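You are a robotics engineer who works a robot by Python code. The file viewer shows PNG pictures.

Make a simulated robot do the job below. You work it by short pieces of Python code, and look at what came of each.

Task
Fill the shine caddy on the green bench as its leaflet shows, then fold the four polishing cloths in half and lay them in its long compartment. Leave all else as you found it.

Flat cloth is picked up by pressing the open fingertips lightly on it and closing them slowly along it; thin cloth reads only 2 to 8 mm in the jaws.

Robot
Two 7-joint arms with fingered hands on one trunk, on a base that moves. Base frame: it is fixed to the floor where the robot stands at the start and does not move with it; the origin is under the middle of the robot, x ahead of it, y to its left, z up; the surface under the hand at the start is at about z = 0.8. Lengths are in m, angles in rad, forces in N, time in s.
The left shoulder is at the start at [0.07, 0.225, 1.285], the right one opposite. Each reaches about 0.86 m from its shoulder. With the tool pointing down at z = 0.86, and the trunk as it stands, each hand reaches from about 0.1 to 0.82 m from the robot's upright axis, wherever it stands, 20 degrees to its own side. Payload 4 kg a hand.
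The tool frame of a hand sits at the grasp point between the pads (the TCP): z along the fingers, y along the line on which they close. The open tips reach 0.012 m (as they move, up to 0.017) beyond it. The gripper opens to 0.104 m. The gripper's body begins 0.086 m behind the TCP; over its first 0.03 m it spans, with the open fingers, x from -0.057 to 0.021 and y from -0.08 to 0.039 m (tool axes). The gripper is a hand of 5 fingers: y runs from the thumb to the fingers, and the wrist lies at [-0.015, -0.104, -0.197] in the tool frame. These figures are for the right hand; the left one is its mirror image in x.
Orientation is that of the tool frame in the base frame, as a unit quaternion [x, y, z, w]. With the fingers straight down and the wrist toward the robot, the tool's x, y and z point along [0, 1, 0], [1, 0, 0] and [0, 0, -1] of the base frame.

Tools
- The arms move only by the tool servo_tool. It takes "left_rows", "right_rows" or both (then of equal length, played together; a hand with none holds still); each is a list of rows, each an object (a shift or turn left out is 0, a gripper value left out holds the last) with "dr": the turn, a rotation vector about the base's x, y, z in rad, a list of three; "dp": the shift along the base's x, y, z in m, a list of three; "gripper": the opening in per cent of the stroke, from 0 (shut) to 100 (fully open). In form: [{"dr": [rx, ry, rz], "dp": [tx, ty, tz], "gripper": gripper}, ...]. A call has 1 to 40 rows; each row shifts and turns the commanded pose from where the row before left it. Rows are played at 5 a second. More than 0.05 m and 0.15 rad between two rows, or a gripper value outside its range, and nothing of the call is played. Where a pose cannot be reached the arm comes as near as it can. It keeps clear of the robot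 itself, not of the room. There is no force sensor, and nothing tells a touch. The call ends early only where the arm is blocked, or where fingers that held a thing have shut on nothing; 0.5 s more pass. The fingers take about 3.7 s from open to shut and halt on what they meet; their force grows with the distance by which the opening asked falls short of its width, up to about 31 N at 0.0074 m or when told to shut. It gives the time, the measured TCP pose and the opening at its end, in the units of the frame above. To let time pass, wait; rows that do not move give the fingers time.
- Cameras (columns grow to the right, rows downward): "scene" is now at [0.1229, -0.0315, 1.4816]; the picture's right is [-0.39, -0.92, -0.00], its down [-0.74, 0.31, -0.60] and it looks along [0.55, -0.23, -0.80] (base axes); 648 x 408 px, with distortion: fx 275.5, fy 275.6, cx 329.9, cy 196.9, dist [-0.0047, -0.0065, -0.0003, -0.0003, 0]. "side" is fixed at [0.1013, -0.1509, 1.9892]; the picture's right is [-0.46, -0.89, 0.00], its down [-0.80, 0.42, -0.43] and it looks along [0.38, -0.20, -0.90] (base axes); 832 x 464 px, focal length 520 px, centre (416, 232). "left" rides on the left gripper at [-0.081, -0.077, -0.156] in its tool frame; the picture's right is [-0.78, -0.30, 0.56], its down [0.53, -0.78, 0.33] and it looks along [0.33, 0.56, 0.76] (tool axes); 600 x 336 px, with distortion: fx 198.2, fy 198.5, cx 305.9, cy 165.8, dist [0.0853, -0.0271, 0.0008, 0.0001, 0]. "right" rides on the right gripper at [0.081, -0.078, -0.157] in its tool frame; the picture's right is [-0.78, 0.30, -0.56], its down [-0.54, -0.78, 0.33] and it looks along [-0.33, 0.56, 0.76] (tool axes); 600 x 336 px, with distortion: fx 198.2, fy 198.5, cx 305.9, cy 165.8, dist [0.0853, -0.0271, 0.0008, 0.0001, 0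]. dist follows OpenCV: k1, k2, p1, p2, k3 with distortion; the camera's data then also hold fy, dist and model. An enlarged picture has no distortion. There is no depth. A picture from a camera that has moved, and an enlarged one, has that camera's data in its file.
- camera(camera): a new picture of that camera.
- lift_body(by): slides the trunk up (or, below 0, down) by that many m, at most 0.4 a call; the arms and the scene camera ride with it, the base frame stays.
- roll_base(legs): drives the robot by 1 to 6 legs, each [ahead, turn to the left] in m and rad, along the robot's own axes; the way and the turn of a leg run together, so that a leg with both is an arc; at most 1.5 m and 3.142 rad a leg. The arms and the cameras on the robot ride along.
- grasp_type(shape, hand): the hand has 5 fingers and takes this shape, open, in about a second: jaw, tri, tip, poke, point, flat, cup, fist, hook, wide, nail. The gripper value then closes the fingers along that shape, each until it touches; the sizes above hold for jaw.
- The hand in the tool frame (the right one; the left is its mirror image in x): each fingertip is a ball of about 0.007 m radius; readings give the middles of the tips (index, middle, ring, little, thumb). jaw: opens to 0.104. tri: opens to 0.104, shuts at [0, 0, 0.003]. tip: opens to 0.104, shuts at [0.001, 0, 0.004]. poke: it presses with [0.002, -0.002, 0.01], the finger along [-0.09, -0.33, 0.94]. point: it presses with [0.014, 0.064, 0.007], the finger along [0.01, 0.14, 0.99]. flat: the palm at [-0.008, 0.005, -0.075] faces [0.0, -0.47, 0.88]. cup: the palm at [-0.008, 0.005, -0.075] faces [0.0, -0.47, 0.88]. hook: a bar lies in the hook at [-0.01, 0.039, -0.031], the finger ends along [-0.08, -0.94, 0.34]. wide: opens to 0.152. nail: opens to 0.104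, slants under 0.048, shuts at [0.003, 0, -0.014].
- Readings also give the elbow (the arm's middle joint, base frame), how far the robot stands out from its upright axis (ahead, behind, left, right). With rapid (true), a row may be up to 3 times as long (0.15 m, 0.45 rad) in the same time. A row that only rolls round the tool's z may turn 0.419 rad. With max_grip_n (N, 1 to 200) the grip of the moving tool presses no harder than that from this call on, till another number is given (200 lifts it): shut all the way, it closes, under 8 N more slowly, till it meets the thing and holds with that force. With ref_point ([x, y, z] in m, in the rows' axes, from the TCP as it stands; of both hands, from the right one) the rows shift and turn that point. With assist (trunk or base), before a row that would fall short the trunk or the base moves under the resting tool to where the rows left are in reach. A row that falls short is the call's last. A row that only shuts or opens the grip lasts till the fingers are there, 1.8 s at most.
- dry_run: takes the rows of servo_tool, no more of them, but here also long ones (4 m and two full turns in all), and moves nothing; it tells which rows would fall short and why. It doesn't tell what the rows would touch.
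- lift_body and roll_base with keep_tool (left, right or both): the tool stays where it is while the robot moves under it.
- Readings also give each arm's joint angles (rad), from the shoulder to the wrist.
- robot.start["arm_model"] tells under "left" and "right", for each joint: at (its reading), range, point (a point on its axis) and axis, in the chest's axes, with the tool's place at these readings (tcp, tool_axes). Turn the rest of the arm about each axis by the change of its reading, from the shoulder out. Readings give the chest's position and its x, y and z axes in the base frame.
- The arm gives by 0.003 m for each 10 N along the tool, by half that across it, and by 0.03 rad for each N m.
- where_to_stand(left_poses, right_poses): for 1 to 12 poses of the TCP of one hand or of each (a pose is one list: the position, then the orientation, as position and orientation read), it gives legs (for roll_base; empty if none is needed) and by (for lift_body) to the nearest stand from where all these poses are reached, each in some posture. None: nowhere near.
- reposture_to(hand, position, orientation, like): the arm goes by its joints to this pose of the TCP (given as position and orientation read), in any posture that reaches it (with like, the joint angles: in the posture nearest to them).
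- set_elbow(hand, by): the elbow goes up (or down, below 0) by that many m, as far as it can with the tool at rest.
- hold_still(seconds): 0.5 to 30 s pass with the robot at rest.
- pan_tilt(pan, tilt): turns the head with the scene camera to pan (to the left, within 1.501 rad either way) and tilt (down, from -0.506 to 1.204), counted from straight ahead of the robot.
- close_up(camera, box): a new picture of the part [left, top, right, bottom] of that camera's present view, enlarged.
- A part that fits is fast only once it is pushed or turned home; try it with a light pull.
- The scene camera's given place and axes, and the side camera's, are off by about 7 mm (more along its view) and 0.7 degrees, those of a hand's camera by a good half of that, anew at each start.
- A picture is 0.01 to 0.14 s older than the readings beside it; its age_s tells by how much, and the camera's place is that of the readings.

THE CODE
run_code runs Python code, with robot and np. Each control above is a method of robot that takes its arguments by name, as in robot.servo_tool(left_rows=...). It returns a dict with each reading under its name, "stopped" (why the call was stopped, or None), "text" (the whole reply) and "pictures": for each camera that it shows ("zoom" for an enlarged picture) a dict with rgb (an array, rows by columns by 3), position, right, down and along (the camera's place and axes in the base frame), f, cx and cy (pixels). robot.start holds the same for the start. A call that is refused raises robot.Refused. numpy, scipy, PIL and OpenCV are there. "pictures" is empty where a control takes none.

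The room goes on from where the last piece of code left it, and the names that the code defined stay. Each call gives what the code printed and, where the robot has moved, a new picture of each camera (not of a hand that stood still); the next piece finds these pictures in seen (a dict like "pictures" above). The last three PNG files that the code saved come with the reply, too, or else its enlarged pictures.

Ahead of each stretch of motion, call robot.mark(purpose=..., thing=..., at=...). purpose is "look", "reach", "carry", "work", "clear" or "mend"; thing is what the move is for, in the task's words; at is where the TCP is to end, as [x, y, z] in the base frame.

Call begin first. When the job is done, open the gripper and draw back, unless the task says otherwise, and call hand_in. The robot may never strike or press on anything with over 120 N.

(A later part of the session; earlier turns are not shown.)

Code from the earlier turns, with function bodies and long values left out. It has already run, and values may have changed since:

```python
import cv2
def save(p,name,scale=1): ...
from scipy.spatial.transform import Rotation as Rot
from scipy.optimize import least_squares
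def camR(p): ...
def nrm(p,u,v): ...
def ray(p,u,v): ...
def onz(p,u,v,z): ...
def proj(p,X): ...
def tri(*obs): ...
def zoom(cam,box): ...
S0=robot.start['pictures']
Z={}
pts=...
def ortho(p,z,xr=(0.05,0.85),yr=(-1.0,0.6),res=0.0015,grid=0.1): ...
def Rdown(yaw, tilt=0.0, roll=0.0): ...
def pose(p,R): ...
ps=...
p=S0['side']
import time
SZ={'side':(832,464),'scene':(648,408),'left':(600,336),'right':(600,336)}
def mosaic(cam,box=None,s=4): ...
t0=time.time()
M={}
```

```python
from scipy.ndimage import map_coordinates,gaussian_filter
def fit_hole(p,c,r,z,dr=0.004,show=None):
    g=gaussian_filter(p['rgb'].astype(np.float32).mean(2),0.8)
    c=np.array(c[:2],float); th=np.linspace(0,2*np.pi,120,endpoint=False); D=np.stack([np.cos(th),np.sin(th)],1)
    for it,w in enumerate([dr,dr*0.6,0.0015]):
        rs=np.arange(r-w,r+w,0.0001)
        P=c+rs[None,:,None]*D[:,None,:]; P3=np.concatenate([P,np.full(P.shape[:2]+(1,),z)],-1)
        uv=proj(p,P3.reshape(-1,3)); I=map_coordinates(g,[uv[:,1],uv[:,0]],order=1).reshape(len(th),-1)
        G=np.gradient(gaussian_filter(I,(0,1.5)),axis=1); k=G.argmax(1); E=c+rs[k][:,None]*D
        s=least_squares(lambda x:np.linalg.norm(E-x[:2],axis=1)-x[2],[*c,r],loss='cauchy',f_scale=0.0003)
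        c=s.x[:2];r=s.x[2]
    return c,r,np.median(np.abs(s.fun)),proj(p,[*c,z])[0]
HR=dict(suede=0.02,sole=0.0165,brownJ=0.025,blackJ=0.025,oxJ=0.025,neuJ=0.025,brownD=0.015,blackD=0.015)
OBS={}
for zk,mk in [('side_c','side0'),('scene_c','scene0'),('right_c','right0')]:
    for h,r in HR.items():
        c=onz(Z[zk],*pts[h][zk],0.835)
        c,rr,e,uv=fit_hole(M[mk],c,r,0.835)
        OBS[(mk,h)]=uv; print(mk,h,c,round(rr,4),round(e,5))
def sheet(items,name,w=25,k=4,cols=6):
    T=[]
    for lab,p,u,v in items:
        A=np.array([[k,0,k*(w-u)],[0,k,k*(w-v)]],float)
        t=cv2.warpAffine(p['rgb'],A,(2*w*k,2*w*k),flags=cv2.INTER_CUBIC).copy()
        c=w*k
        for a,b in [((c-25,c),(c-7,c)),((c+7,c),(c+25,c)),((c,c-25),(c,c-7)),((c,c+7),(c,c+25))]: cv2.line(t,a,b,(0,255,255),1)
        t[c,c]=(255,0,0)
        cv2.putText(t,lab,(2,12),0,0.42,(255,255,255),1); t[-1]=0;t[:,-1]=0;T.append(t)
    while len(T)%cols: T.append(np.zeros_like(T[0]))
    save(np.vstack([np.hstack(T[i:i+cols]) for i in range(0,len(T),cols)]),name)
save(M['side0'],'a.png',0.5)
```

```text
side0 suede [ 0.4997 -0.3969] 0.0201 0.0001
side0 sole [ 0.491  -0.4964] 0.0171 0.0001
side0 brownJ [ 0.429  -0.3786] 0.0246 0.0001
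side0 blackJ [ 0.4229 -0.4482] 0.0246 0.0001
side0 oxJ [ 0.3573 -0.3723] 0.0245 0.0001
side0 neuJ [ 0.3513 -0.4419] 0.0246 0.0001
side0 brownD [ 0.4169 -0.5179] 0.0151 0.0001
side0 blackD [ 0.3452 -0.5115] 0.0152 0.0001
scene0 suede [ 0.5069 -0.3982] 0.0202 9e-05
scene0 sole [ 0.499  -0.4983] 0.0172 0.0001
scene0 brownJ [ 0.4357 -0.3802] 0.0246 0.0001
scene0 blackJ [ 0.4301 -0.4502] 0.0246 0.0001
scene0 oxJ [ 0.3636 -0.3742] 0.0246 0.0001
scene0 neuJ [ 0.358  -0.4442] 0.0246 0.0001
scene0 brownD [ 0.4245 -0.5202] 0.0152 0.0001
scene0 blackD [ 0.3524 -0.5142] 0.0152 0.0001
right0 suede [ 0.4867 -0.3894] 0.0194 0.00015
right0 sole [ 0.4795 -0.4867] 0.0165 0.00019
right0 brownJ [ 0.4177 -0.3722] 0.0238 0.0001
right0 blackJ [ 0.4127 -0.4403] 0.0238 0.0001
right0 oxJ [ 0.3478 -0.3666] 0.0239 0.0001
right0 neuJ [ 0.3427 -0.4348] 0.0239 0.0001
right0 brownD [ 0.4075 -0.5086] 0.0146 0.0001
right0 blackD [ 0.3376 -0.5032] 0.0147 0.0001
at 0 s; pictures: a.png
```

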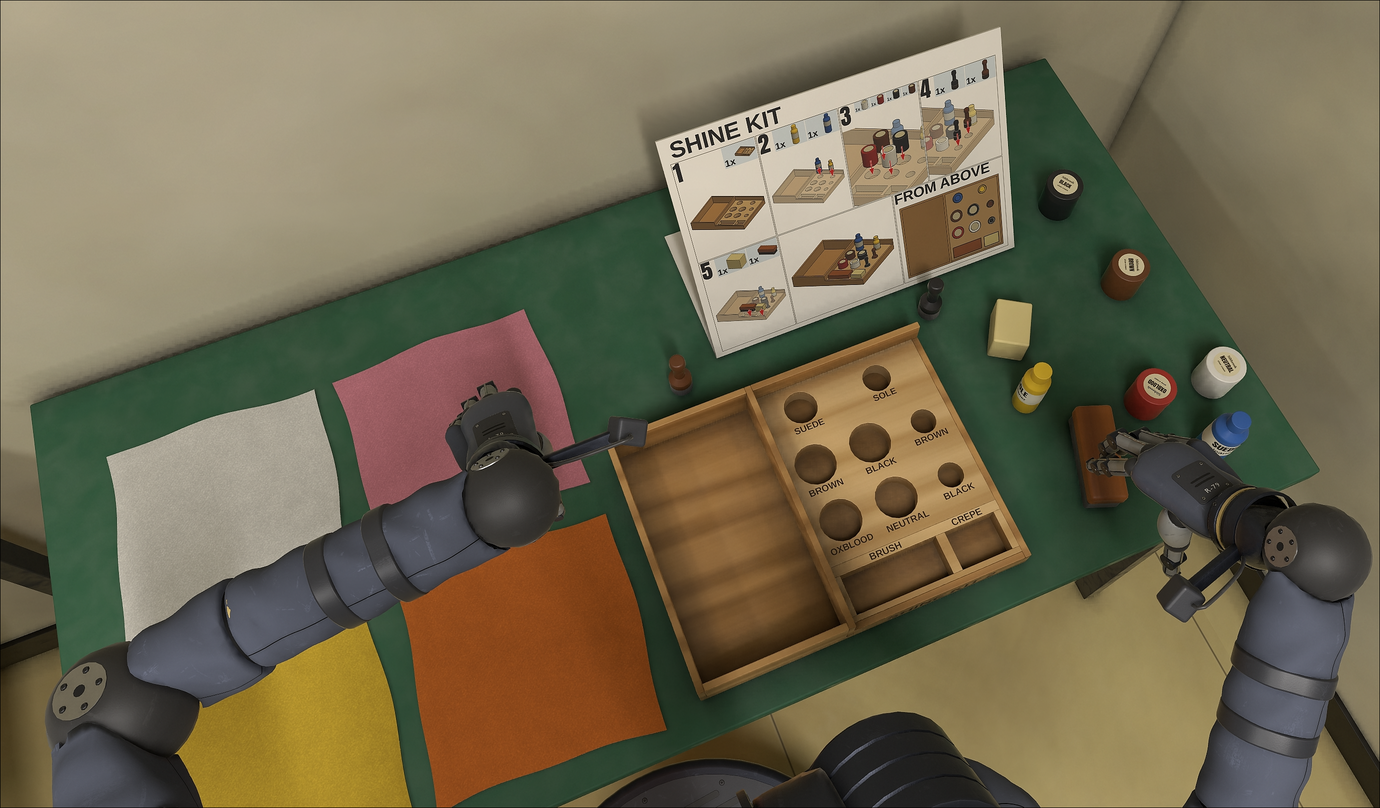

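```python
man={
'side0':(2,dict(pinkNR=(590,483),orFR=(607,514.5),orNR=(666.5,730),pinkFR=(524.5,309.5),leafBL=(717,357.5),leafBR=(1015,248),leafTR=(1000.5,27),leafTL=(655.5,141),leafBack=(665,236),cFR=(918,323),cNR=(1030.5,555),divF=(747,388))),
'scene0':(1/0.6,dict(pinkNR=(597.5,430.5),orFR=(612,459),orNR=(667.5,680),leafBL=(720.5,335.5),leafBR=(984,268),leafTR=(995,43),leafTL=(691,98),leafBack=(673,246),cFR=(913,305),cNR=(1054.5,519),cFL=(617,383.5),divF=(752,347),yelFR=(360,523.5),yelFL=(112.5,597.5))),
'right0':(1,dict(leafBR=(895,380),leafTR=(1153,127),cFR=(763,262),cNR=(524,583))),
'left0':(1,dict(pinkNR=(578,593),orFR=(618,656),pinkFR=(445,334),leafBL=(819,319),leafBack=(657,155),cFL=(592,518),divF=(947,347),yelFR=(261,780),yelFL=(66,862))),
}
items=[]
for mk,(s,d) in man.items():
    for h,uv in d.items():
        OBS[(mk,h)]=(np.array(uv)+0.5)*s-0.5; items.append((mk[:3]+' '+h,M[mk],*OBS[(mk,h)]))
sheet(items[:18],'a.png',w=20,k=5);sheet(items[18:],'b.png',w=20,k=5)
```

```text
at 0 s; pictures: a.png, b.png
```

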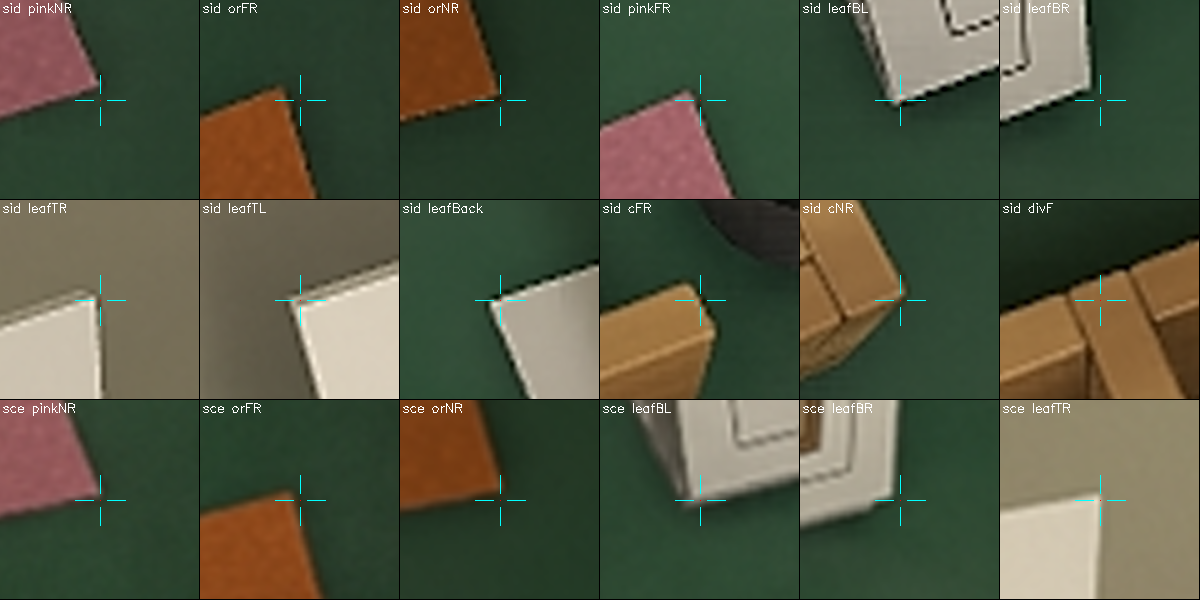

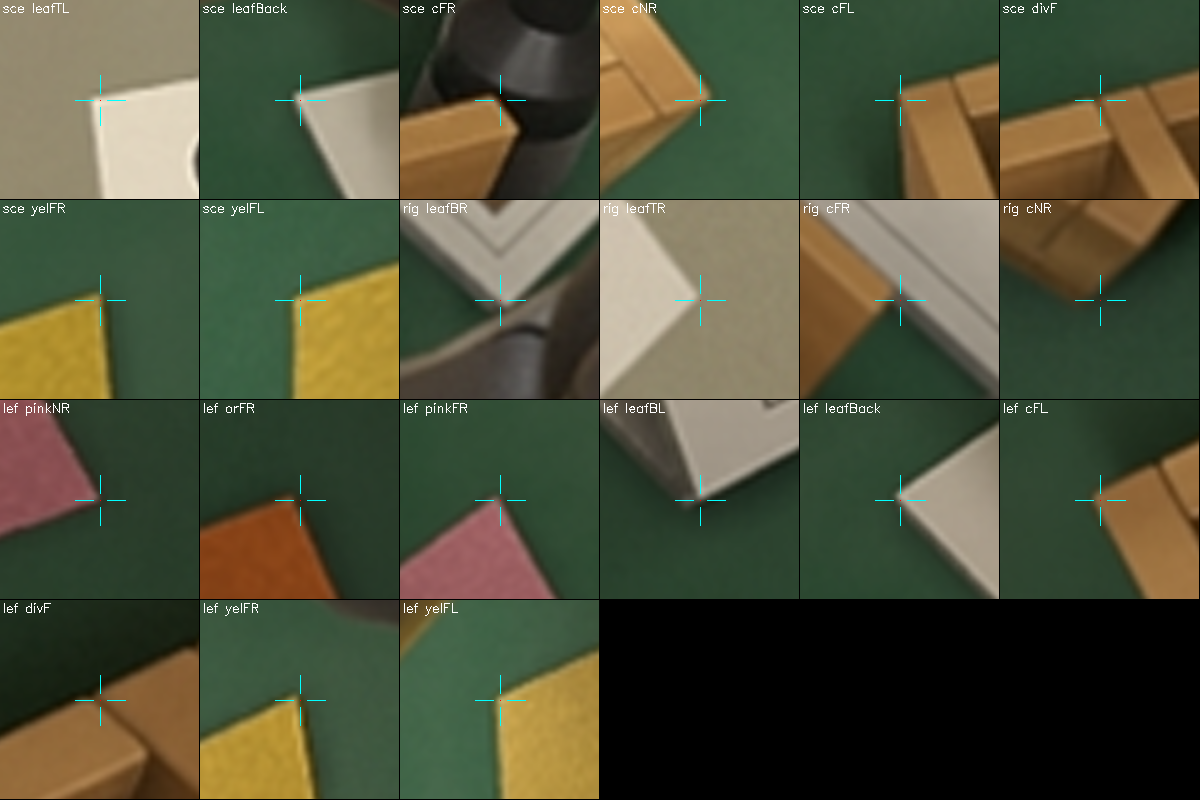

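```python
cor={'side0':dict(pinkNR=(0,-13),orFR=(-17,-13),orNR=(-1,-6),pinkFR=(-9,-9),leafBL=(-1,2),leafBR=(-9,-13),leafTR=(-3,-3),leafTL=(-6,4),leafBack=(-9,2),cFR=(-8,-17),cNR=(6,-7),divF=(-33,-5)),
'scene0':dict(pinkNR=(0,-2),orFR=(-8,-8),orNR=(4,-11),leafBL=(-4,3),leafBR=(-7,-4),leafTR=(1,-7),leafTL=(-10,-2),leafBack=(-5,-3),cFR=(-2,-4),cNR=(10,-3),cFL=(1,-10),divF=(3,-1),yelFR=(2,-7),yelFL=(-6,-2)),
'right0':dict(leafBR=(8,3),leafTR=(2,-2),cFR=(-6,-6),cNR=(42,-55)),
'left0':dict(pinkNR=(-1,0),orFR=(-5,-4),pinkFR=(-2,-4),leafBL=(-2,0),leafBack=(-4,-3),cFL=(-3,0),divF=(-8,2),yelFR=(-1,-5),yelFL=(-3,-2))}
for mk,d in cor.items():
    for h,o in d.items(): OBS[(mk,h)]=OBS[(mk,h)]+np.array(o)/5
CAMS=['side','scene','left','right']
CAL={c:np.zeros(6) for c in CAMS}
PIC={}
def corr(p,cam=None,e=None):
    cam=cam or p['cam']; e=CAL[cam] if e is None else e
    R=camR(p); U,_,Vt=np.linalg.svd(R);R=U@Vt
    R2=Rot.from_rotvec(e[3:]).as_matrix().T@R
    q=dict(p); q['position']=np.array(p['position'])+e[:3]@R; q['right'],q['down'],q['along']=R2; q['cam']=cam
    return q
def C(k): return corr(M[k],e=CAL[M[k]['cam']]+PIC.get(k,0))
def pin(p,X):
    c=(np.atleast_2d(X)-p['position'])@camR(p).T; return c[:,:2]/c[:,2:]*p['f']+[p['cx'],p['cy']]
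PT={}
GROUPS=[(list(HR),0.0001),(['pinkNR','orFR','orNR','pinkFR','yelFR','yelFL'],0.001),(['cFR','cFL','divF'],0.0003),(['leafBL','leafBR'],0.0003),(['leafTL','leafTR'],0.0003)]
def BA(verbose=True,sp=0.0006,sr=0.0012):
    names=sorted({h for (_,h) in OBS}); names=[h for h in names if sum(1 for k in OBS if k[1]==h)>1]
    pics=sorted({m for (m,_) in OBS})
    for h in names:
        if h not in PT: PT[h]=tri(*[(C(m),*uv) for (m,hh),uv in OBS.items() if hh==h])[0]
    ix={h:i for i,h in enumerate(names)}
    byp={m:[(ix[h],uv,h) for (mm,h),uv in OBS.items() if mm==m and h in ix] for m in pics}
    arr={m:(np.array([a for a,_,_ in v]),np.array([b for _,b,_ in v]),np.array([0.35 if h in HR else 0.8 for _,_,h in v])) for m,v in byp.items()}
    x0=np.concatenate([np.concatenate([CAL[c] for c in CAMS]),np.concatenate([PIC.get(m,np.zeros(6)) for m in pics]),np.concatenate([PT[h] for h in names])])
    n1=24+6*len(pics)
    def f(x,det=False):
        P=x[n1:].reshape(-1,3);r=[];D={}
        for i,c in enumerate(CAMS):
            s=(0.004,0.007) if i<2 else (0.0023,0.004)
            r+= [x[6*i:6*i+3]/s[0],x[6*i+3:6*i+6]/s[1]]
        for j,m in enumerate(pics):
            i=CAMS.index(M[m]['cam']);e=x[24+6*j:30+6*j];k=0.1 if i==0 else 1
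            r+=[e[:3]/(sp*k),e[3:]/(sr*k)]
            I,UV,S=arr[m]; d=pin(corr(M[m],e=x[6*i:6*i+6]+e),P[I])-UV; D[m]=d; r.append((d/S[:,None]).ravel())
        for g,s in GROUPS:
            z=P[[ix[h] for h in g if h in ix],2]; r.append((z-z.mean())/s)
        return D if det else np.concatenate(r)
    s=least_squares(f,x0,x_scale=0.002,loss='soft_l1',f_scale=2.5)
    x=s.x
    for i,c in enumerate(CAMS): CAL[c]=x[6*i:6*i+6]
    for j,m in enumerate(pics): PIC[m]=x[24+6*j:30+6*j]
    for h in names: PT[h]=x[n1+3*ix[h]:n1+3*ix[h]+3]
    sd=np.sqrt(np.diag(np.linalg.inv(s.jac.T@s.jac)))
    if verbose:
        for i,c in enumerate(CAMS): print(c,CAL[c],sd[6*i:6*i+6])
        for m,d in f(x,True).items(): print(m,'rms',round(float(np.sqrt((d**2).mean())),2),'max',byp[m][np.abs(d).max(1).argmax()][2],round(float(np.abs(d).max()),1),PIC[m])
        for h in names:
            if not h.startswith('_'): print(h,PT[h],sd[n1+3*ix[h]:n1+3*ix[h]+3])
BA()
```

```text
side [-0.0034  0.0016  0.0007 -0.0036 -0.0041 -0.008 ] [0.0029 0.0032 0.0032 0.0029 0.0024 0.0025]
scene [-0.0049  0.0101  0.0012 -0.0037 -0.0019 -0.0013] [0.0023 0.0023 0.002  0.0026 0.0025 0.0025]
left [-0.0012 -0.0006 -0.0046  0.0017  0.0022  0.0022] [0.0018 0.0018 0.0024 0.0028 0.0027 0.0025]
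right [0.0018 0.0003 0.0035 0.0011 0.0014 0.0028] [0.0019 0.0019 0.0021 0.0026 0.0023 0.0025]
left0 rms 0.21 max orFR 0.4 [-0.0001 -0.     -0.0002  0.0002  0.0002  0.0002]
right0 rms 0.2 max leafBR 0.5 [0.0001 0.     0.0002 0.0001 0.0001 0.0002]
scene0 rms 0.28 max divF 1.2 [-0.0001  0.0002  0.     -0.0001 -0.0001 -0.    ]
side0 rms 0.13 max cFR 0.4 [-0.  0.  0. -0. -0. -0.]
blackD [ 0.3472 -0.5061  0.8242] [0.0021 0.0021 0.0032]
blackJ [ 0.4249 -0.4417  0.8242] [0.0023 0.002  0.0032]
brownD [ 0.4194 -0.5118  0.8242] [0.0023 0.0021 0.0032]
brownJ [ 0.4304 -0.3715  0.8242] [0.0023 0.0019 0.0032]
cFL [ 0.5582 -0.1624  0.8523] [0.0027 0.002  0.0032]
cFR [ 0.5266 -0.5629  0.8523] [0.0027 0.0023 0.0032]
cNR [ 0.2249 -0.5386  0.8236] [0.002  0.0022 0.0034]
divF [ 0.5445 -0.3354  0.8523] [0.0026 0.0019 0.0032]
leafBL [ 0.6172 -0.3322  0.7978] [0.003  0.0021 0.0035]
leafBR [ 0.5843 -0.7529  0.7978] [0.0032 0.0032 0.0035]
leafBack [ 0.8113 -0.3475  0.7945] [0.0041 0.0024 0.004 ]
leafTL [ 0.7676 -0.3438  1.0595] [0.0033 0.0021 0.0025]
leafTR [ 0.7339 -0.7648  1.0595] [0.0035 0.0031 0.0025]
neuJ [ 0.3527 -0.4359  0.8242] [0.0021 0.0019 0.0032]
orFR [ 0.4974 -0.1284  0.7934] [0.0025 0.002  0.0036]
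orNR [ 0.2461 -0.0928  0.7933] [0.002  0.002  0.0037]
oxJ [ 0.3582 -0.3658  0.8242] [0.0021 0.0018 0.0032]
pinkFR [ 0.7955 -0.1411  0.7933] [0.0039 0.0024 0.0036]
pinkNR [ 0.5415 -0.1271  0.793 ] [0.0027 0.0021 0.0036]
sole [ 0.4938 -0.4895  0.8242] [0.0025 0.0021 0.0032]
suede [ 0.5016 -0.3893  0.8242] [0.0025 0.0019 0.0032]
yelFL [0.5444 0.4119 0.7934] [0.0032 0.0041 0.0036]
yelFR [0.5292 0.1605 0.7934] [0.0029 0.003  0.0036]
at 0 s; pictures: none, as the robot has not moved
```

```python
def crop(p,X,w=0.08,out=500):
    u,v=pin(p,X)[0]; d=(np.array(X)-p['position'])@np.array(p['along']); k=out/(2*w*p['f']/d)
    A=np.array([[k,0,out/2-k*u],[0,k,out/2-k*v]])
    q=dict(p); q['rgb']=cv2.warpAffine(p['rgb'],A,(out,out),flags=cv2.INTER_CUBIC); q['f']=p['f']*k;q['cx']=k*p['cx']+A[0,2];q['cy']=k*p['cy']+A[1,2]
    return q
def draw(p,polys,col=(0,255,255),gain=1.0):
    im=(p['rgb'].astype(float)*gain).clip(0,255).astype(np.uint8).copy()
    for P in polys:
        uv=pin(p,np.array(P)); cv2.polylines(im,[np.round(uv*16).astype(np.int32)],False,col,1,cv2.LINE_AA,4)
    return im
def circ(c,r,z,n=48):
    t=np.linspace(0,2*np.pi,n+1); return np.stack([c[0]+r*np.cos(t),c[1]+r*np.sin(t),np.full_like(t,z)],1)
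def grid_save(ims,name,cols):
    ims=list(ims)
    while len(ims)%cols: ims.append(np.zeros_like(ims[0]))
    save(np.vstack([np.hstack(ims[i:i+cols]) for i in range(0,len(ims),cols)]),name)
ap=dict(yellow=(0.39,-0.655),blue=(0.24,-0.81),black=(0.61,-0.845),brown=(0.47,-0.85),red=(0.32,-0.785),white=(0.30,-0.87),dK=(0.56,-0.615),dB=(0.605,-0.285),crepe=(0.48,-0.675),brush=(0.29,-0.69))
CR={}
for n,c in ap.items():
    for m in ['side0','scene0']: CR[n,m]=crop(C(m),[*c,0.835],0.075,400)
N=list(ap)
grid_save([CR[n,m]['rgb'] for m in ['side0','scene0'] for n in N[:3]],'a.png',3)
grid_save([CR[n,m]['rgb'] for m in ['side0','scene0'] for n in N[3:6]],'b.png',3)
grid_save([CR[n,m]['rgb'] for m in ['side0','scene0'] for n in N[6:]],'c.png',4)
```

```text
at 0 s; pictures: a.png, b.png, c.png
```

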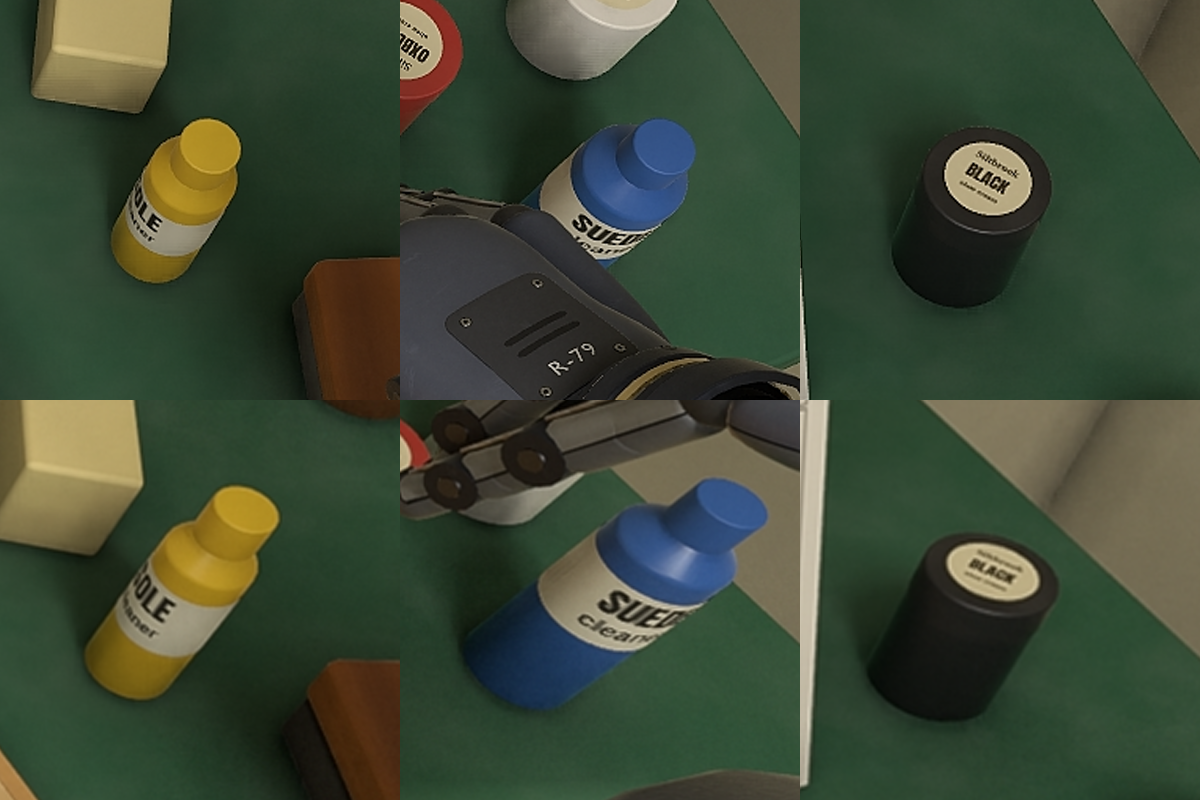

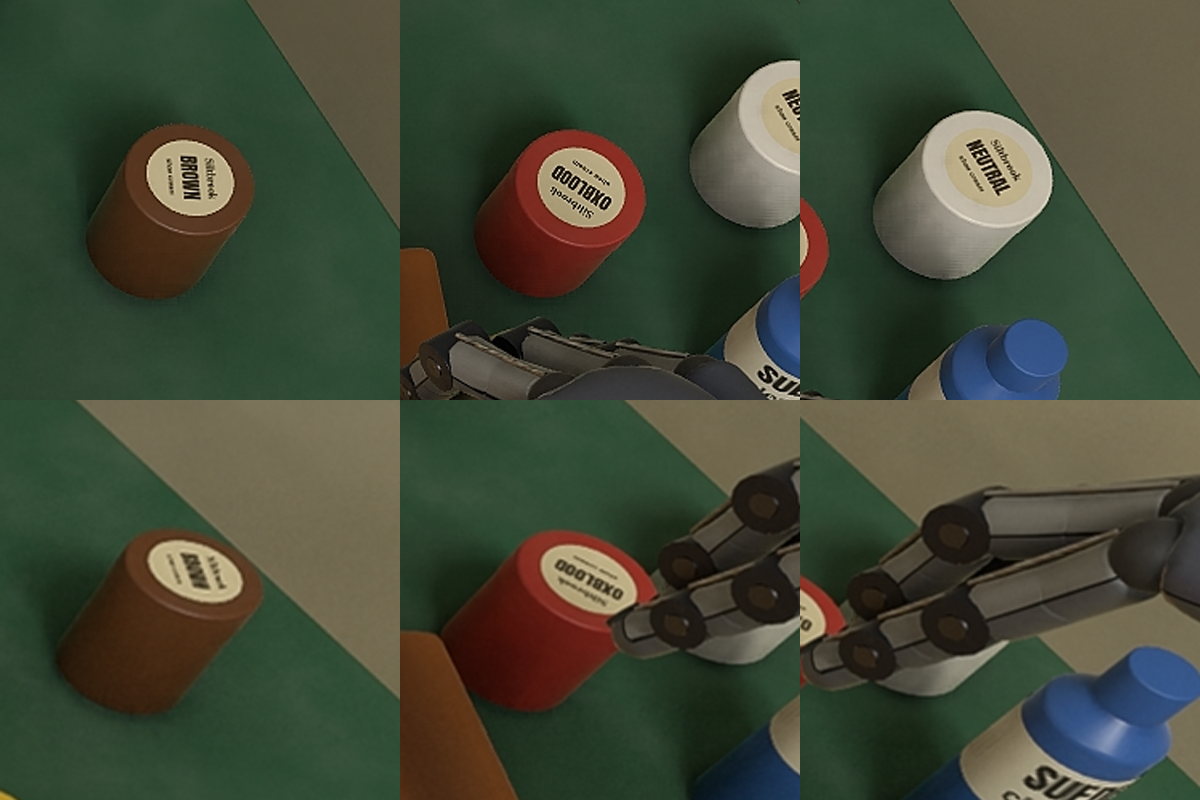

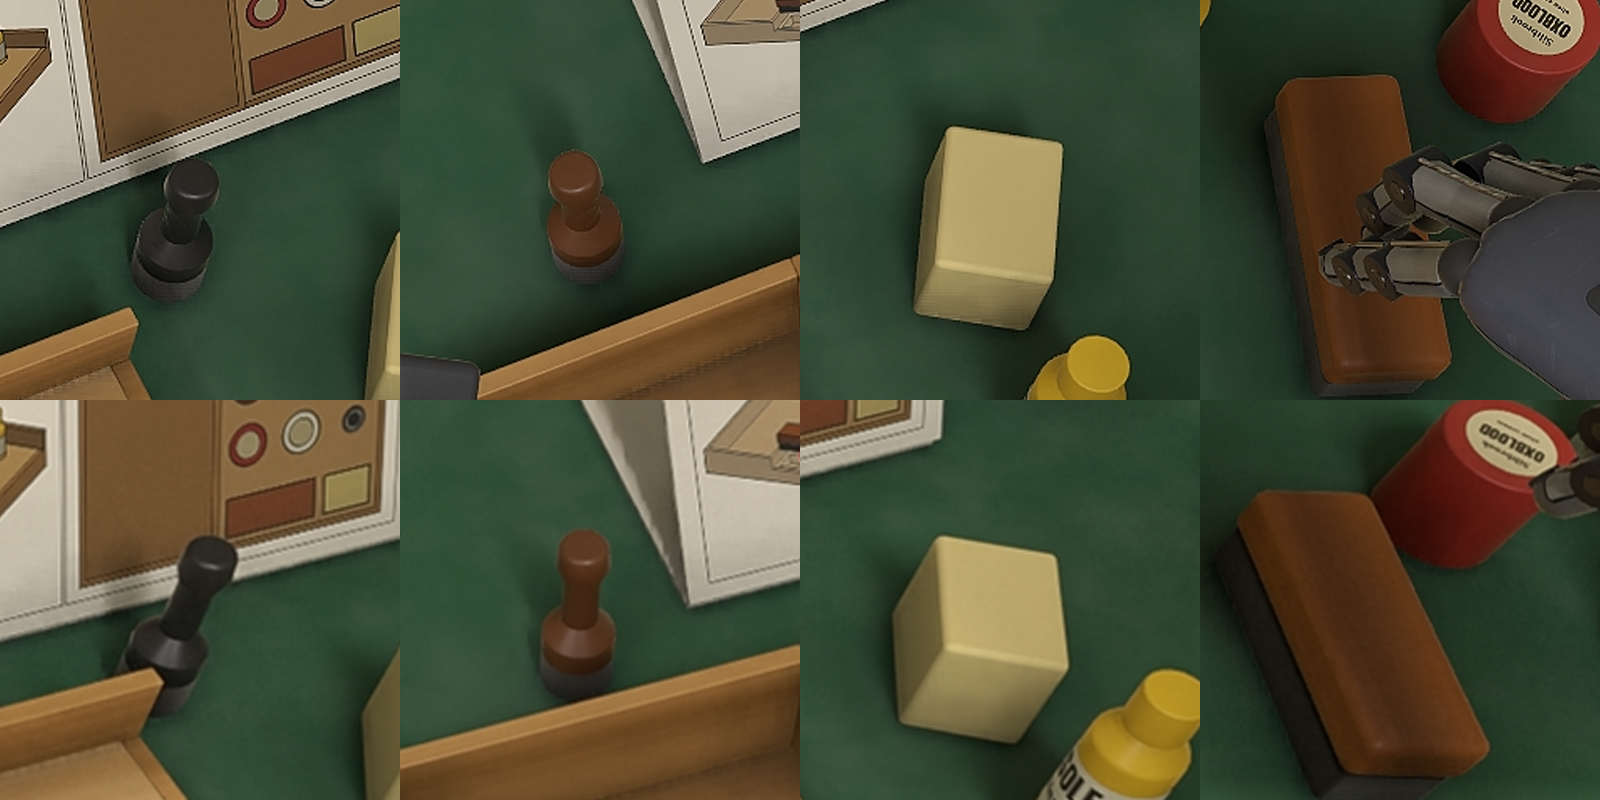

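```python
tops=dict(yellow=((211,147),(246,112)),blue=((265,147),(333,106)),black=((187,178),(193,171)),brown=((190,177),(195,171)),red=((181,186),(188,180)),dK=((192,178),(210,152)),dB=((175,168),(185,146)))
TOP={}
for n,(a,b) in tops.items():
    TOP[n],e=tri((CR[n,'side0'],*a),(CR[n,'scene0'],*b)); print(n,TOP[n],e)
TOP['white']=onz(CR['white','side0'],188,167,TOP['red'][2]);print(TOP['white'])
cs=[tri((CR['crepe','side0'],*a),(CR['crepe','scene0'],*b)) for a,b in zip([(147,126),(264,143),(254,281),(131,262)],[(138,134),(257,153),(269,270),(144,248)])]
for c in cs: print(c)
ZB=0.7925
prof=dict(yellow=[(0.015,0),(0.015,0.075),(0.0105,0.082),(0.0105,None)],blue=[(0.018,0),(0.018,0.095),(0.0105,0.105),(0.0105,None)],black=[(0.0225,0),(0.0225,None)],brown=[(0.0225,0),(0.0225,None)],dK=[(0.013,0),(0.013,0.025),(0.009,None)],dB=[(0.013,0),(0.013,0.025),(0.009,None)])
ims=[]
for m in ['side0','scene0']:
    for n in prof:
        ims.append(draw(CR[n,m],[circ(TOP[n],r,TOP[n][2] if h is None else ZB+h) for r,h in prof[n]],gain=1.3))
grid_save([ims[i] for i in (0,1,2,6,7,8)],'a.png',3);grid_save([ims[i] for i in (3,4,5,9,10,11)],'b.png',3)
```

```text
yellow [ 0.3927 -0.6472  0.8868] [0.0, 0.0]
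blue [ 0.2374 -0.8047  0.9017] [0.0002, 0.0002]
black [ 0.615  -0.8391  0.8468] [0.0001, 0.0001]
brown [ 0.4762 -0.8457  0.846 ] [0.0, 0.0]
red [ 0.3257 -0.7766  0.845 ] [0.0002, 0.0002]
dK [ 0.5567 -0.6043  0.8665] [0.0001, 0.0001]
dB [ 0.6077 -0.2786  0.865 ] [0.0, 0.0]
[ 0.3111 -0.8681  0.845 ]
(array([ 0.5141, -0.6723,  0.839 ]), [0.0001, 0.0001])
(array([ 0.4885, -0.7078,  0.8385]), [0.0003, 0.0003])
(array([ 0.4425, -0.6746,  0.8351]), [0.0, 0.0])
(array([ 0.4685, -0.6375,  0.837 ]), [0.0007, 0.0007])
at 0 s; pictures: a.png, b.png
```

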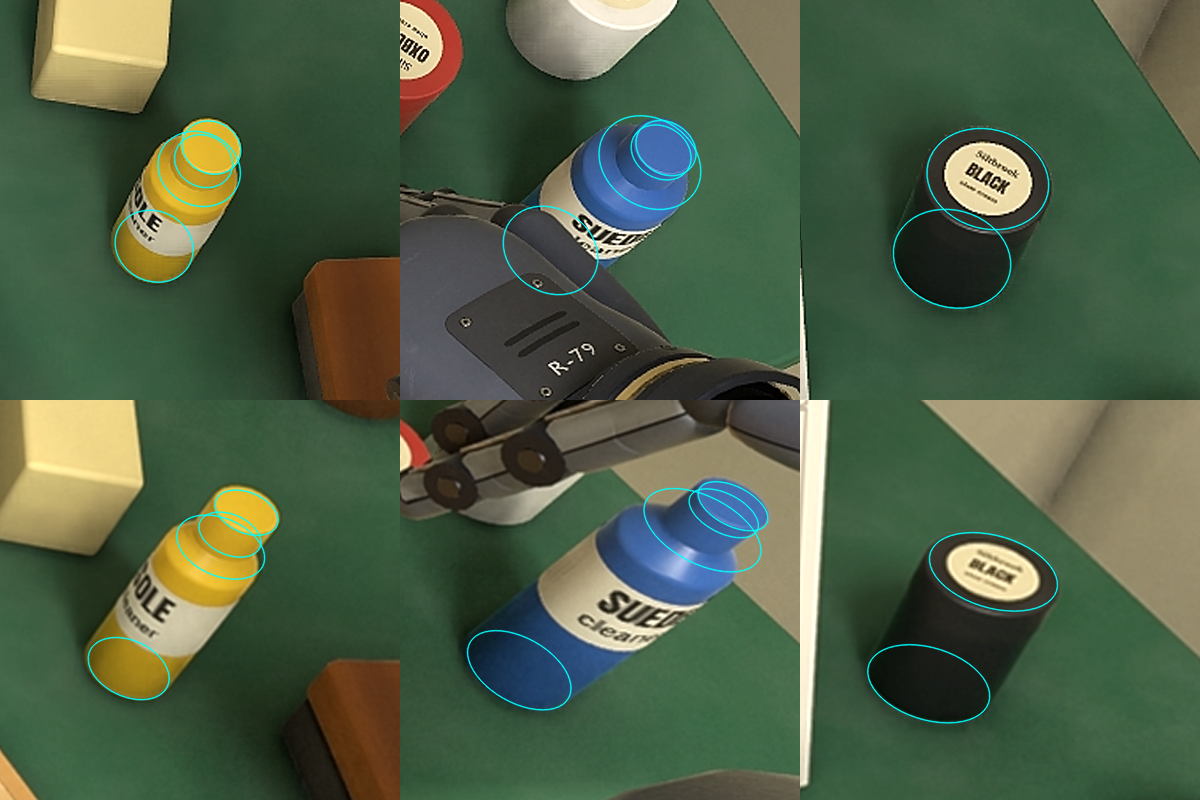

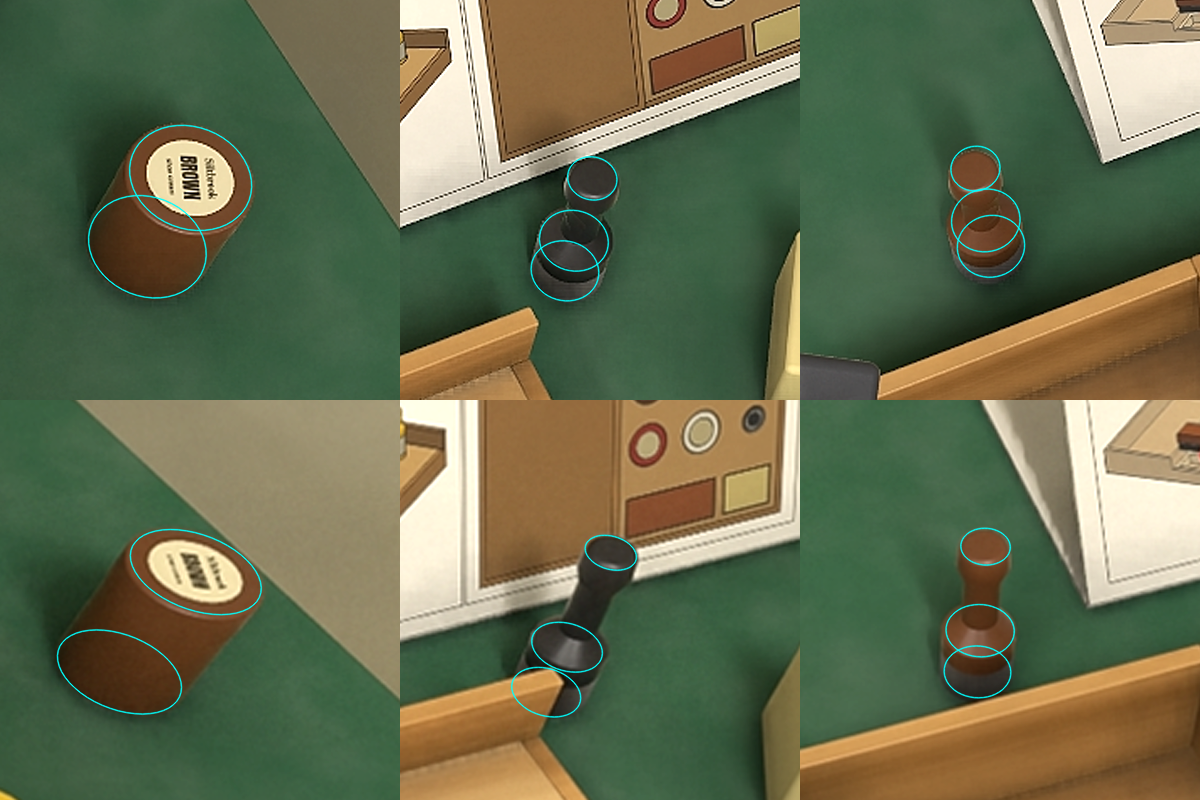

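```python
AM=robot.start['arm_model']
def _rot(a,t):
    K=np.array([[0,-a[2],a[1]],[a[2],0,-a[0]],[-a[1],a[0],0]]);return np.eye(3)+np.sin(t)*K+(1-np.cos(t))*K@K
def fk(h,q,jac=False):
    m=AM[h];R=np.eye(3);t=np.zeros(3);P=[];A=[]
    for i in range(7):
        a=np.array(m['axis'][i]);a=a/np.linalg.norm(a);p=np.array(m['point'][i])
        P.append(R@p+t);A.append(R@a)
        Ri=_rot(a,q[i]-m['at'][i]); t=t+R@(p-Ri@p); R=R@Ri
    x=R@np.array(m['tcp'])+t;Rt=R@np.array(m['tool_axes']).T
    if jac:
        P=np.array(P);A=np.array(A);return x,Rt,np.vstack([np.cross(A,x-P).T,A.T]),P
    return x,Rt,np.array(P)
def ik(h,p,R,stand,q0,it=80):
    bx,by,hd,cz=stand;Rb=Rot.from_euler('z',hd).as_matrix()
    pc=Rb.T@(np.array(p)-[bx,by,cz]);Rc=Rb.T@R.as_matrix()
    lo,hi=np.array(AM[h]['range']).T;q=np.array(q0,float);mid=(lo+hi)/2
    for k in range(it):
        x,Rt,J,P=fk(h,q,True);e=np.r_[pc-x,Rot.from_matrix(Rc@Rt.T).as_rotvec()*0.3];J[3:]*=0.3
        Jp=J.T@np.linalg.inv(J@J.T+1e-4*np.eye(6));u=(q-mid)/((hi-lo)/2)
        dq=Jp@e+(np.eye(7)-Jp@J)@(-0.15*u**5)*(k<it-15)
        dq*=min(1,0.3/np.abs(dq).max());q=np.clip(q+dq,lo,hi)
    x,Rt,P=fk(h,q);err=np.linalg.norm(e)
    return q,err,np.minimum(q-lo,hi-q).min(),P@Rb.T+[bx,by,cz]
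d2r=np.pi/180
tests=[('yel',(0.393,-0.647,0.85),0),('sole',(0.494,-0.49,0.86),0),('blue',(0.237,-0.805,0.87),-10),('suede',(0.50,-0.39,0.875),0),('brown',(0.476,-0.846,0.84),-20),('brownJ',(0.43,-0.37,0.845),-40),('black',(0.615,-0.839,0.84),-10),('blackJ',(0.425,-0.44,0.845),5),('red',(0.326,-0.777,0.84),0),('oxJ',(0.358,-0.366,0.845),-15),('white',(0.311,-0.868,0.84),0),('neu',(0.353,-0.436,0.845),0),('dK',(0.557,-0.604,0.86),0),('blackD',(0.347,-0.506,0.865),0),('crepe',(0.478,-0.673,0.83),55),('crepeP',(0.27,-0.49,0.835),0),('brush',(0.29,-0.69,0.83),65),('brushP',(0.278,-0.39,0.835),-4)]
for stand in [(0,-0.36,-0.08,1.285),(0,-0.36,-0.3,1.285),(0,-0.30,-0.3,1.285),(0.03,-0.28,-0.35,1.285),(0,-0.3,-0.3,1.36)]:
    print(stand);q=AM['right']['at'];o=[]
    for n,p,y in tests:
        q,e,mg,P=ik('right',p,Rdown(y*d2r),stand,q); o.append('%s e%.3f m%.2f el%.2f'%(n,e,mg,q[3]))
    print(' | '.join(o))
```

```text
(0, -0.36, -0.08, 1.285)
yel e0.000 m0.38 el2.14 | sole e0.000 m0.65 el1.85 | blue e0.000 m0.27 el2.24 | suede e0.000 m0.48 el1.74 | brown e0.000 m0.89 el1.63 | brownJ e0.000 m0.21 el1.64 | black e0.000 m1.00 el1.04 | blackJ e0.000 m0.53 el1.98 | red e0.000 m0.45 el2.07 | oxJ e0.000 m0.38 el1.94 | white e0.000 m0.52 el1.86 | neu e0.000 m0.37 el2.14 | dK e0.000 m0.82 el1.66 | blackD e0.000 m0.22 el2.29 | crepe e0.000 m0.99 el1.52 | crepeP e0.000 m0.18 el2.33 | brush e0.000 m0.54 el1.97 | brushP e0.000 m0.36 el2.15
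(0, -0.36, -0.3, 1.285)
yel e0.000 m0.51 el2.00 | sole e0.000 m0.56 el1.67 | blue e0.000 m0.32 el2.20 | suede e0.000 m0.43 el1.54 | brown e0.000 m1.05 el1.47 | brownJ e0.000 m0.18 el1.46 | black e0.000 m0.66 el0.70 | blackJ e0.000 m0.65 el1.82 | red e0.000 m0.54 el1.98 | oxJ e0.000 m0.34 el1.81 | white e0.000 m0.72 el1.79 | neu e0.000 m0.50 el2.01 | dK e0.000 m0.72 el1.44 | blackD e0.000 m0.35 el2.16 | crepe e0.000 m1.04 el1.32 | crepeP e0.000 m0.27 el2.24 | brush e0.000 m0.65 el1.86 | brushP e0.000 m0.45 el2.06
(0, -0.3, -0.3, 1.285)
yel e0.000 m0.57 el1.94 | sole e0.000 m0.65 el1.70 | blue e0.000 m0.47 el2.04 | suede e0.000 m0.52 el1.63 | brown e0.000 m1.18 el1.31 | brownJ e0.000 m0.27 el1.61 | black e0.000 m0.14 el0.18 | blackJ e0.000 m0.63 el1.88 | red e0.000 m0.67 el1.84 | oxJ e0.000 m0.46 el1.94 | white e0.000 m0.91 el1.60 | neu e0.000 m0.43 el2.09 | dK e0.000 m0.81 el1.41 | blackD e0.000 m0.32 el2.19 | crepe e0.000 m0.99 el1.19 | crepeP e0.000 m0.23 el2.28 | brush e0.000 m0.78 el1.73 | brushP e0.000 m0.35 el2.17
(0.03, -0.28, -0.35, 1.285)
yel e0.000 m0.55 el1.97 | sole e0.000 m0.67 el1.77 | blue e0.000 m0.50 el2.01 | suede e0.000 m0.54 el1.73 | brown e0.000 m1.17 el1.31 | brownJ e0.000 m0.28 el1.71 | black e0.000 m0.33 el0.37 | blackJ e0.000 m0.56 el1.95 | red e0.000 m0.69 el1.82 | oxJ e0.000 m0.49 el2.02 | white e0.000 m0.95 el1.57 | neu e0.000 m0.37 el2.15 | dK e0.000 m0.83 el1.47 | blackD e0.000 m0.28 el2.24 | crepe e0.000 m0.97 el1.22 | crepeP e0.000 m0.19 el2.32 | brush e0.000 m0.79 el1.72 | brushP e0.000 m0.28 el2.23
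(0, -0.3, -0.3, 1.36)
yel e0.000 m0.73 el1.74 | sole e0.000 m0.59 el1.51 | blue e0.000 m0.66 el1.85 | suede e0.000 m0.51 el1.45 | brown e0.000 m1.03 el1.07 | brownJ e0.000 m0.31 el1.40 | black e0.069 m0.00 el0.03 | blackJ e1.261 m0.00 el0.03 | red e1.393 m0.00 el0.03 | oxJ e1.331 m0.00 el0.03 | white e1.403 m0.00 el0.03 | neu e1.377 m0.00 el0.03 | dK e1.303 m0.00 el0.03 | blackD e1.341 m0.00 el0.03 | crepe e1.423 m0.00 el0.03 | crepeP e1.387 m0.00 el0.03 | brush e1.409 m0.00 el0.03 | brushP e1.288 m0.00 el0.03
at 0 s; pictures: none, as the robot has not moved
```

```python
for c,uvs in [('right',[(0,335),(150,335),(300,335),(0,250)]),('side',[(831,463),(500,463),(0,463),(0,330)])]:
    print(c,[onz(S0[c],*uv,0.0)[:2] for uv in uvs])
print([onz(S0['scene'],*uv,0.78) for uv in [(36,192),(0,168)]],[onz(S0['left'],*uv,0.78) for uv in [(148,196)]])
print(robot.dry_run(right_rows=[{'dp':[0.24,0.33,0.0],'dr':[0,0,0.15]}],left_rows=[{'dp':[-0.05,0.42,0.0],'dr':[0,0,-0.6]}])['text'])
```

```text
right [array([-0.2309, -0.2525]), array([-0.1209, -0.6569]), array([ 0.0154, -1.3408]), array([-0.0185, -0.0977])]
side [array([-0.5213, -1.4629]), array([ 0.0136, -0.4365]), array([0.8215, 1.114 ]), array([1.3161, 1.04  ])]
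[array([1.0019, 0.6409, 0.78  ]), array([1.181 , 0.7876, 0.78  ])] [array([1.1422, 0.9078, 0.78  ])]
every row is in reach
left fingertips at the last pose, as now bent (base frame): [[0.494, 0.286, 1.035], [0.505, 0.3, 1.034], [0.515, 0.313, 1.038], [0.521, 0.327, 1.057], [0.401, 0.357, 1.036]]
right fingertips at the last pose, as now bent (base frame): [[0.486, -0.243, 1.016], [0.49, -0.26, 1.015], [0.492, -0.276, 1.019], [0.492, -0.291, 1.038], [0.371, -0.266, 1.017]]
at 0 s; pictures: scene, side
```

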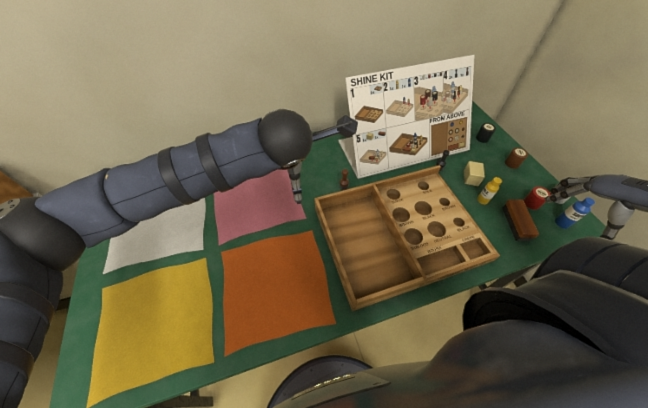

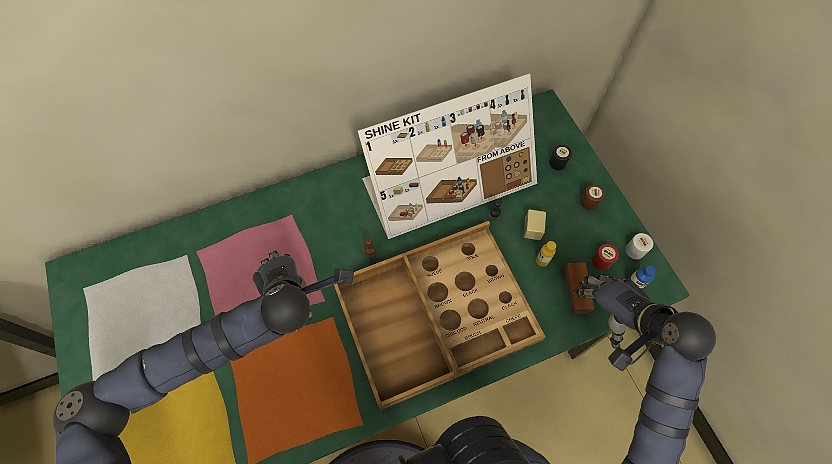

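```python
from scipy.spatial.transform import Slerp
ST=dict(robot.start)
def upd(r,show=True):
    for k,v in r.items():
        if k not in ('pictures','text'): ST[k]=v
    if r.get('stopped'): print('STOPPED:',r['stopped'])
    return r
def cur(h): return np.array(ST[h+'_position']),Rot.from_quat(ST[h+'_orientation'])
def yawof(R): y=R.as_matrix()[:,1]; return np.arctan2(y[1],y[0])
def status(*hs):
    for h in hs or ('left','right'):
        p,R=cur(h); print(h,p,'yaw %.1f'%(yawof(R)/d2r),'z',R.as_matrix()[:,2],'w',ST[h+'_gripper_width'],'q',ST[h+'_joint angles'],'elb',ST[h+'_elbow'])
    print('t',ST['t'],'base',ST['robot x, y, heading'],'chest',ST['chest position'])
GR={'left':100.,'right':100.}
def W(p,R=None,g=None,v=0.04,b=0.04): return dict(p=np.array(p,float),R=R,g=g,v=v,b=b)
def dense(h,wps,start=None,w=0.13):
    p0,R0=start or cur(h); P=[p0];Rs=[R0];G=[GR[h]]
    for x in wps: P.append(x['p']);Rs.append(x['R'] if x['R'] is not None else Rs[-1]);G.append(x['g'] if x['g'] is not None else G[-1])
    P=np.array(P);n=len(wps);L=np.maximum(np.linalg.norm(np.diff(P,axis=0),axis=1),1e-6)
    u=np.linspace(0,n,n*120+1); X=np.stack([np.interp(u,np.arange(n+1),P[:,k]) for k in range(3)],1)
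    for i in range(1,n):
        b=wps[i-1]['b']; a0=min(b/L[i-1],0.5 if i>1 else 0.9);a1=min(b/L[i],0.5 if i<n-1 else 0.9)
        if b<=0: continue
        m=(u>i-a0)&(u<i+a1); t=np.where(u[m]<i,0.5*(u[m]-i+a0)/a0,0.5+0.5*(u[m]-i)/a1)[:,None]
        A=P[i]+(P[i-1]-P[i])*a0;B=P[i]+(P[i+1]-P[i])*a1; X[m]=(1-t)**2*A+2*t*(1-t)*P[i]+t*t*B
    sl=Slerp(np.arange(n+1),Rot.concatenate(Rs)); RR=sl(u); g=np.interp(u,np.arange(n+1),G)
    seg=np.minimum(((u[1:]+u[:-1])/2).astype(int),n-1); vm=np.array([x['v'] for x in wps])[seg]
    dl=np.linalg.norm(np.diff(X,axis=0),axis=1); da=(RR[1:]*RR[:-1].inv()).magnitude()
    ds=np.maximum.reduce([dl,da*0.04/w,np.abs(np.diff(g))*0.04/7,np.full(len(dl),1e-7)]); vlim=np.minimum(0.044,vm*ds/np.maximum(dl,1e-9))
    vv=np.r_[0,np.minimum(vlim[1:],vlim[:-1]),0]; acc=0.014
    for i in range(1,len(vv)): vv[i]=min(vv[i],np.sqrt(vv[i-1]**2+2*acc*ds[i-1]))
    for i in range(len(vv)-2,-1,-1): vv[i]=min(vv[i],np.sqrt(vv[i+1]**2+2*acc*ds[i]))
    T=np.r_[0,np.cumsum(2*ds/(vv[1:]+vv[:-1]))]
    return dict(T=T,u=u,X=X,sl=sl,g=g)
def sample(D,N):
    t=np.linspace(0,D['T'][-1],N+1); u=np.interp(t,D['T'],D['u'])
    return np.stack([np.interp(u,D['u'],D['X'][:,k]) for k in range(3)],1),D['sl'](u),np.interp(u,D['u'],D['g'])
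def torows(X,R,g,useg=True):
    dr=(R[1:]*R[:-1].inv()).as_rotvec();dp=np.diff(X,axis=0)
    return [dict(dp=[float(a) for a in dp[i]],dr=[float(a) for a in dr[i]],**({'gripper':float(g[i+1])} if useg else {})) for i in range(len(dp))]
def plan(left=None,right=None):
    D={h:dense(h,w) for h,w in (('left',left),('right',right)) if w}
    N=max(1,int(np.ceil(max(d['T'][-1] for d in D.values()))))
    return {h+'_rows':torows(*sample(d,N),useg=any(x['g'] is not None for x in (left if h=='left' else right))) for h,d in D.items()}
def play(rows,**kw):
    N=len(next(iter(rows.values())));k=int(np.ceil(N/40));sz=int(np.ceil(N/k))
    for i in range(0,N,sz):
        r=upd(robot.servo_tool(**{a:v[i:i+sz] for a,v in rows.items()},**kw))
        for a,v in rows.items():
            for row in v[i:i+sz]:
                if 'gripper' in row: GR[a[:-5]]=row['gripper']
        if r['stopped']: print(r['text'][:600]);break
    return r
def dry(rows):
    t=robot.dry_run(**{a:v[:40] for a,v in rows.items()})['text']; return t
def go(left=None,right=None,check=True,**kw):
    rows=plan(left,right)
    if check:
        t=dry(rows)
        if not t.startswith('every row'): raise Exception(t)
    return play(rows,**kw)
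robot.mark(purpose='reach',thing='yellow sole cleaner bottle',at=[0.393,-0.647,1.0])
r=go(left=[W([0.463,0.282,1.04],Rdown(-0.635))],right=[W([0.431,-0.225,1.0],Rdown(0.15))])
status()
```

```text
left [0.4628 0.2823 1.0397] yaw -36.3 z [ 0.0027  0.0036 -1.    ] w 0.1037 q [1.216, 1.398, -1.347, 2.128, 1.372, -0.853, 0.129] elb [0.143, 0.546, 1.263]
right [ 0.4305 -0.2246  1.    ] yaw 8.4 z [ 0.  0. -1.] w 0.1037 q [0.138, 0.562, -0.164, 2.381, 0.475, -1.686, 0.401] elb [0.128, -0.398, 1.009]
t 3.3 base [0.0009, 0.0009, -0.001] chest [0.0001, -0.0003, 1.2848]
at 3 s; pictures: scene, right, left, side
```

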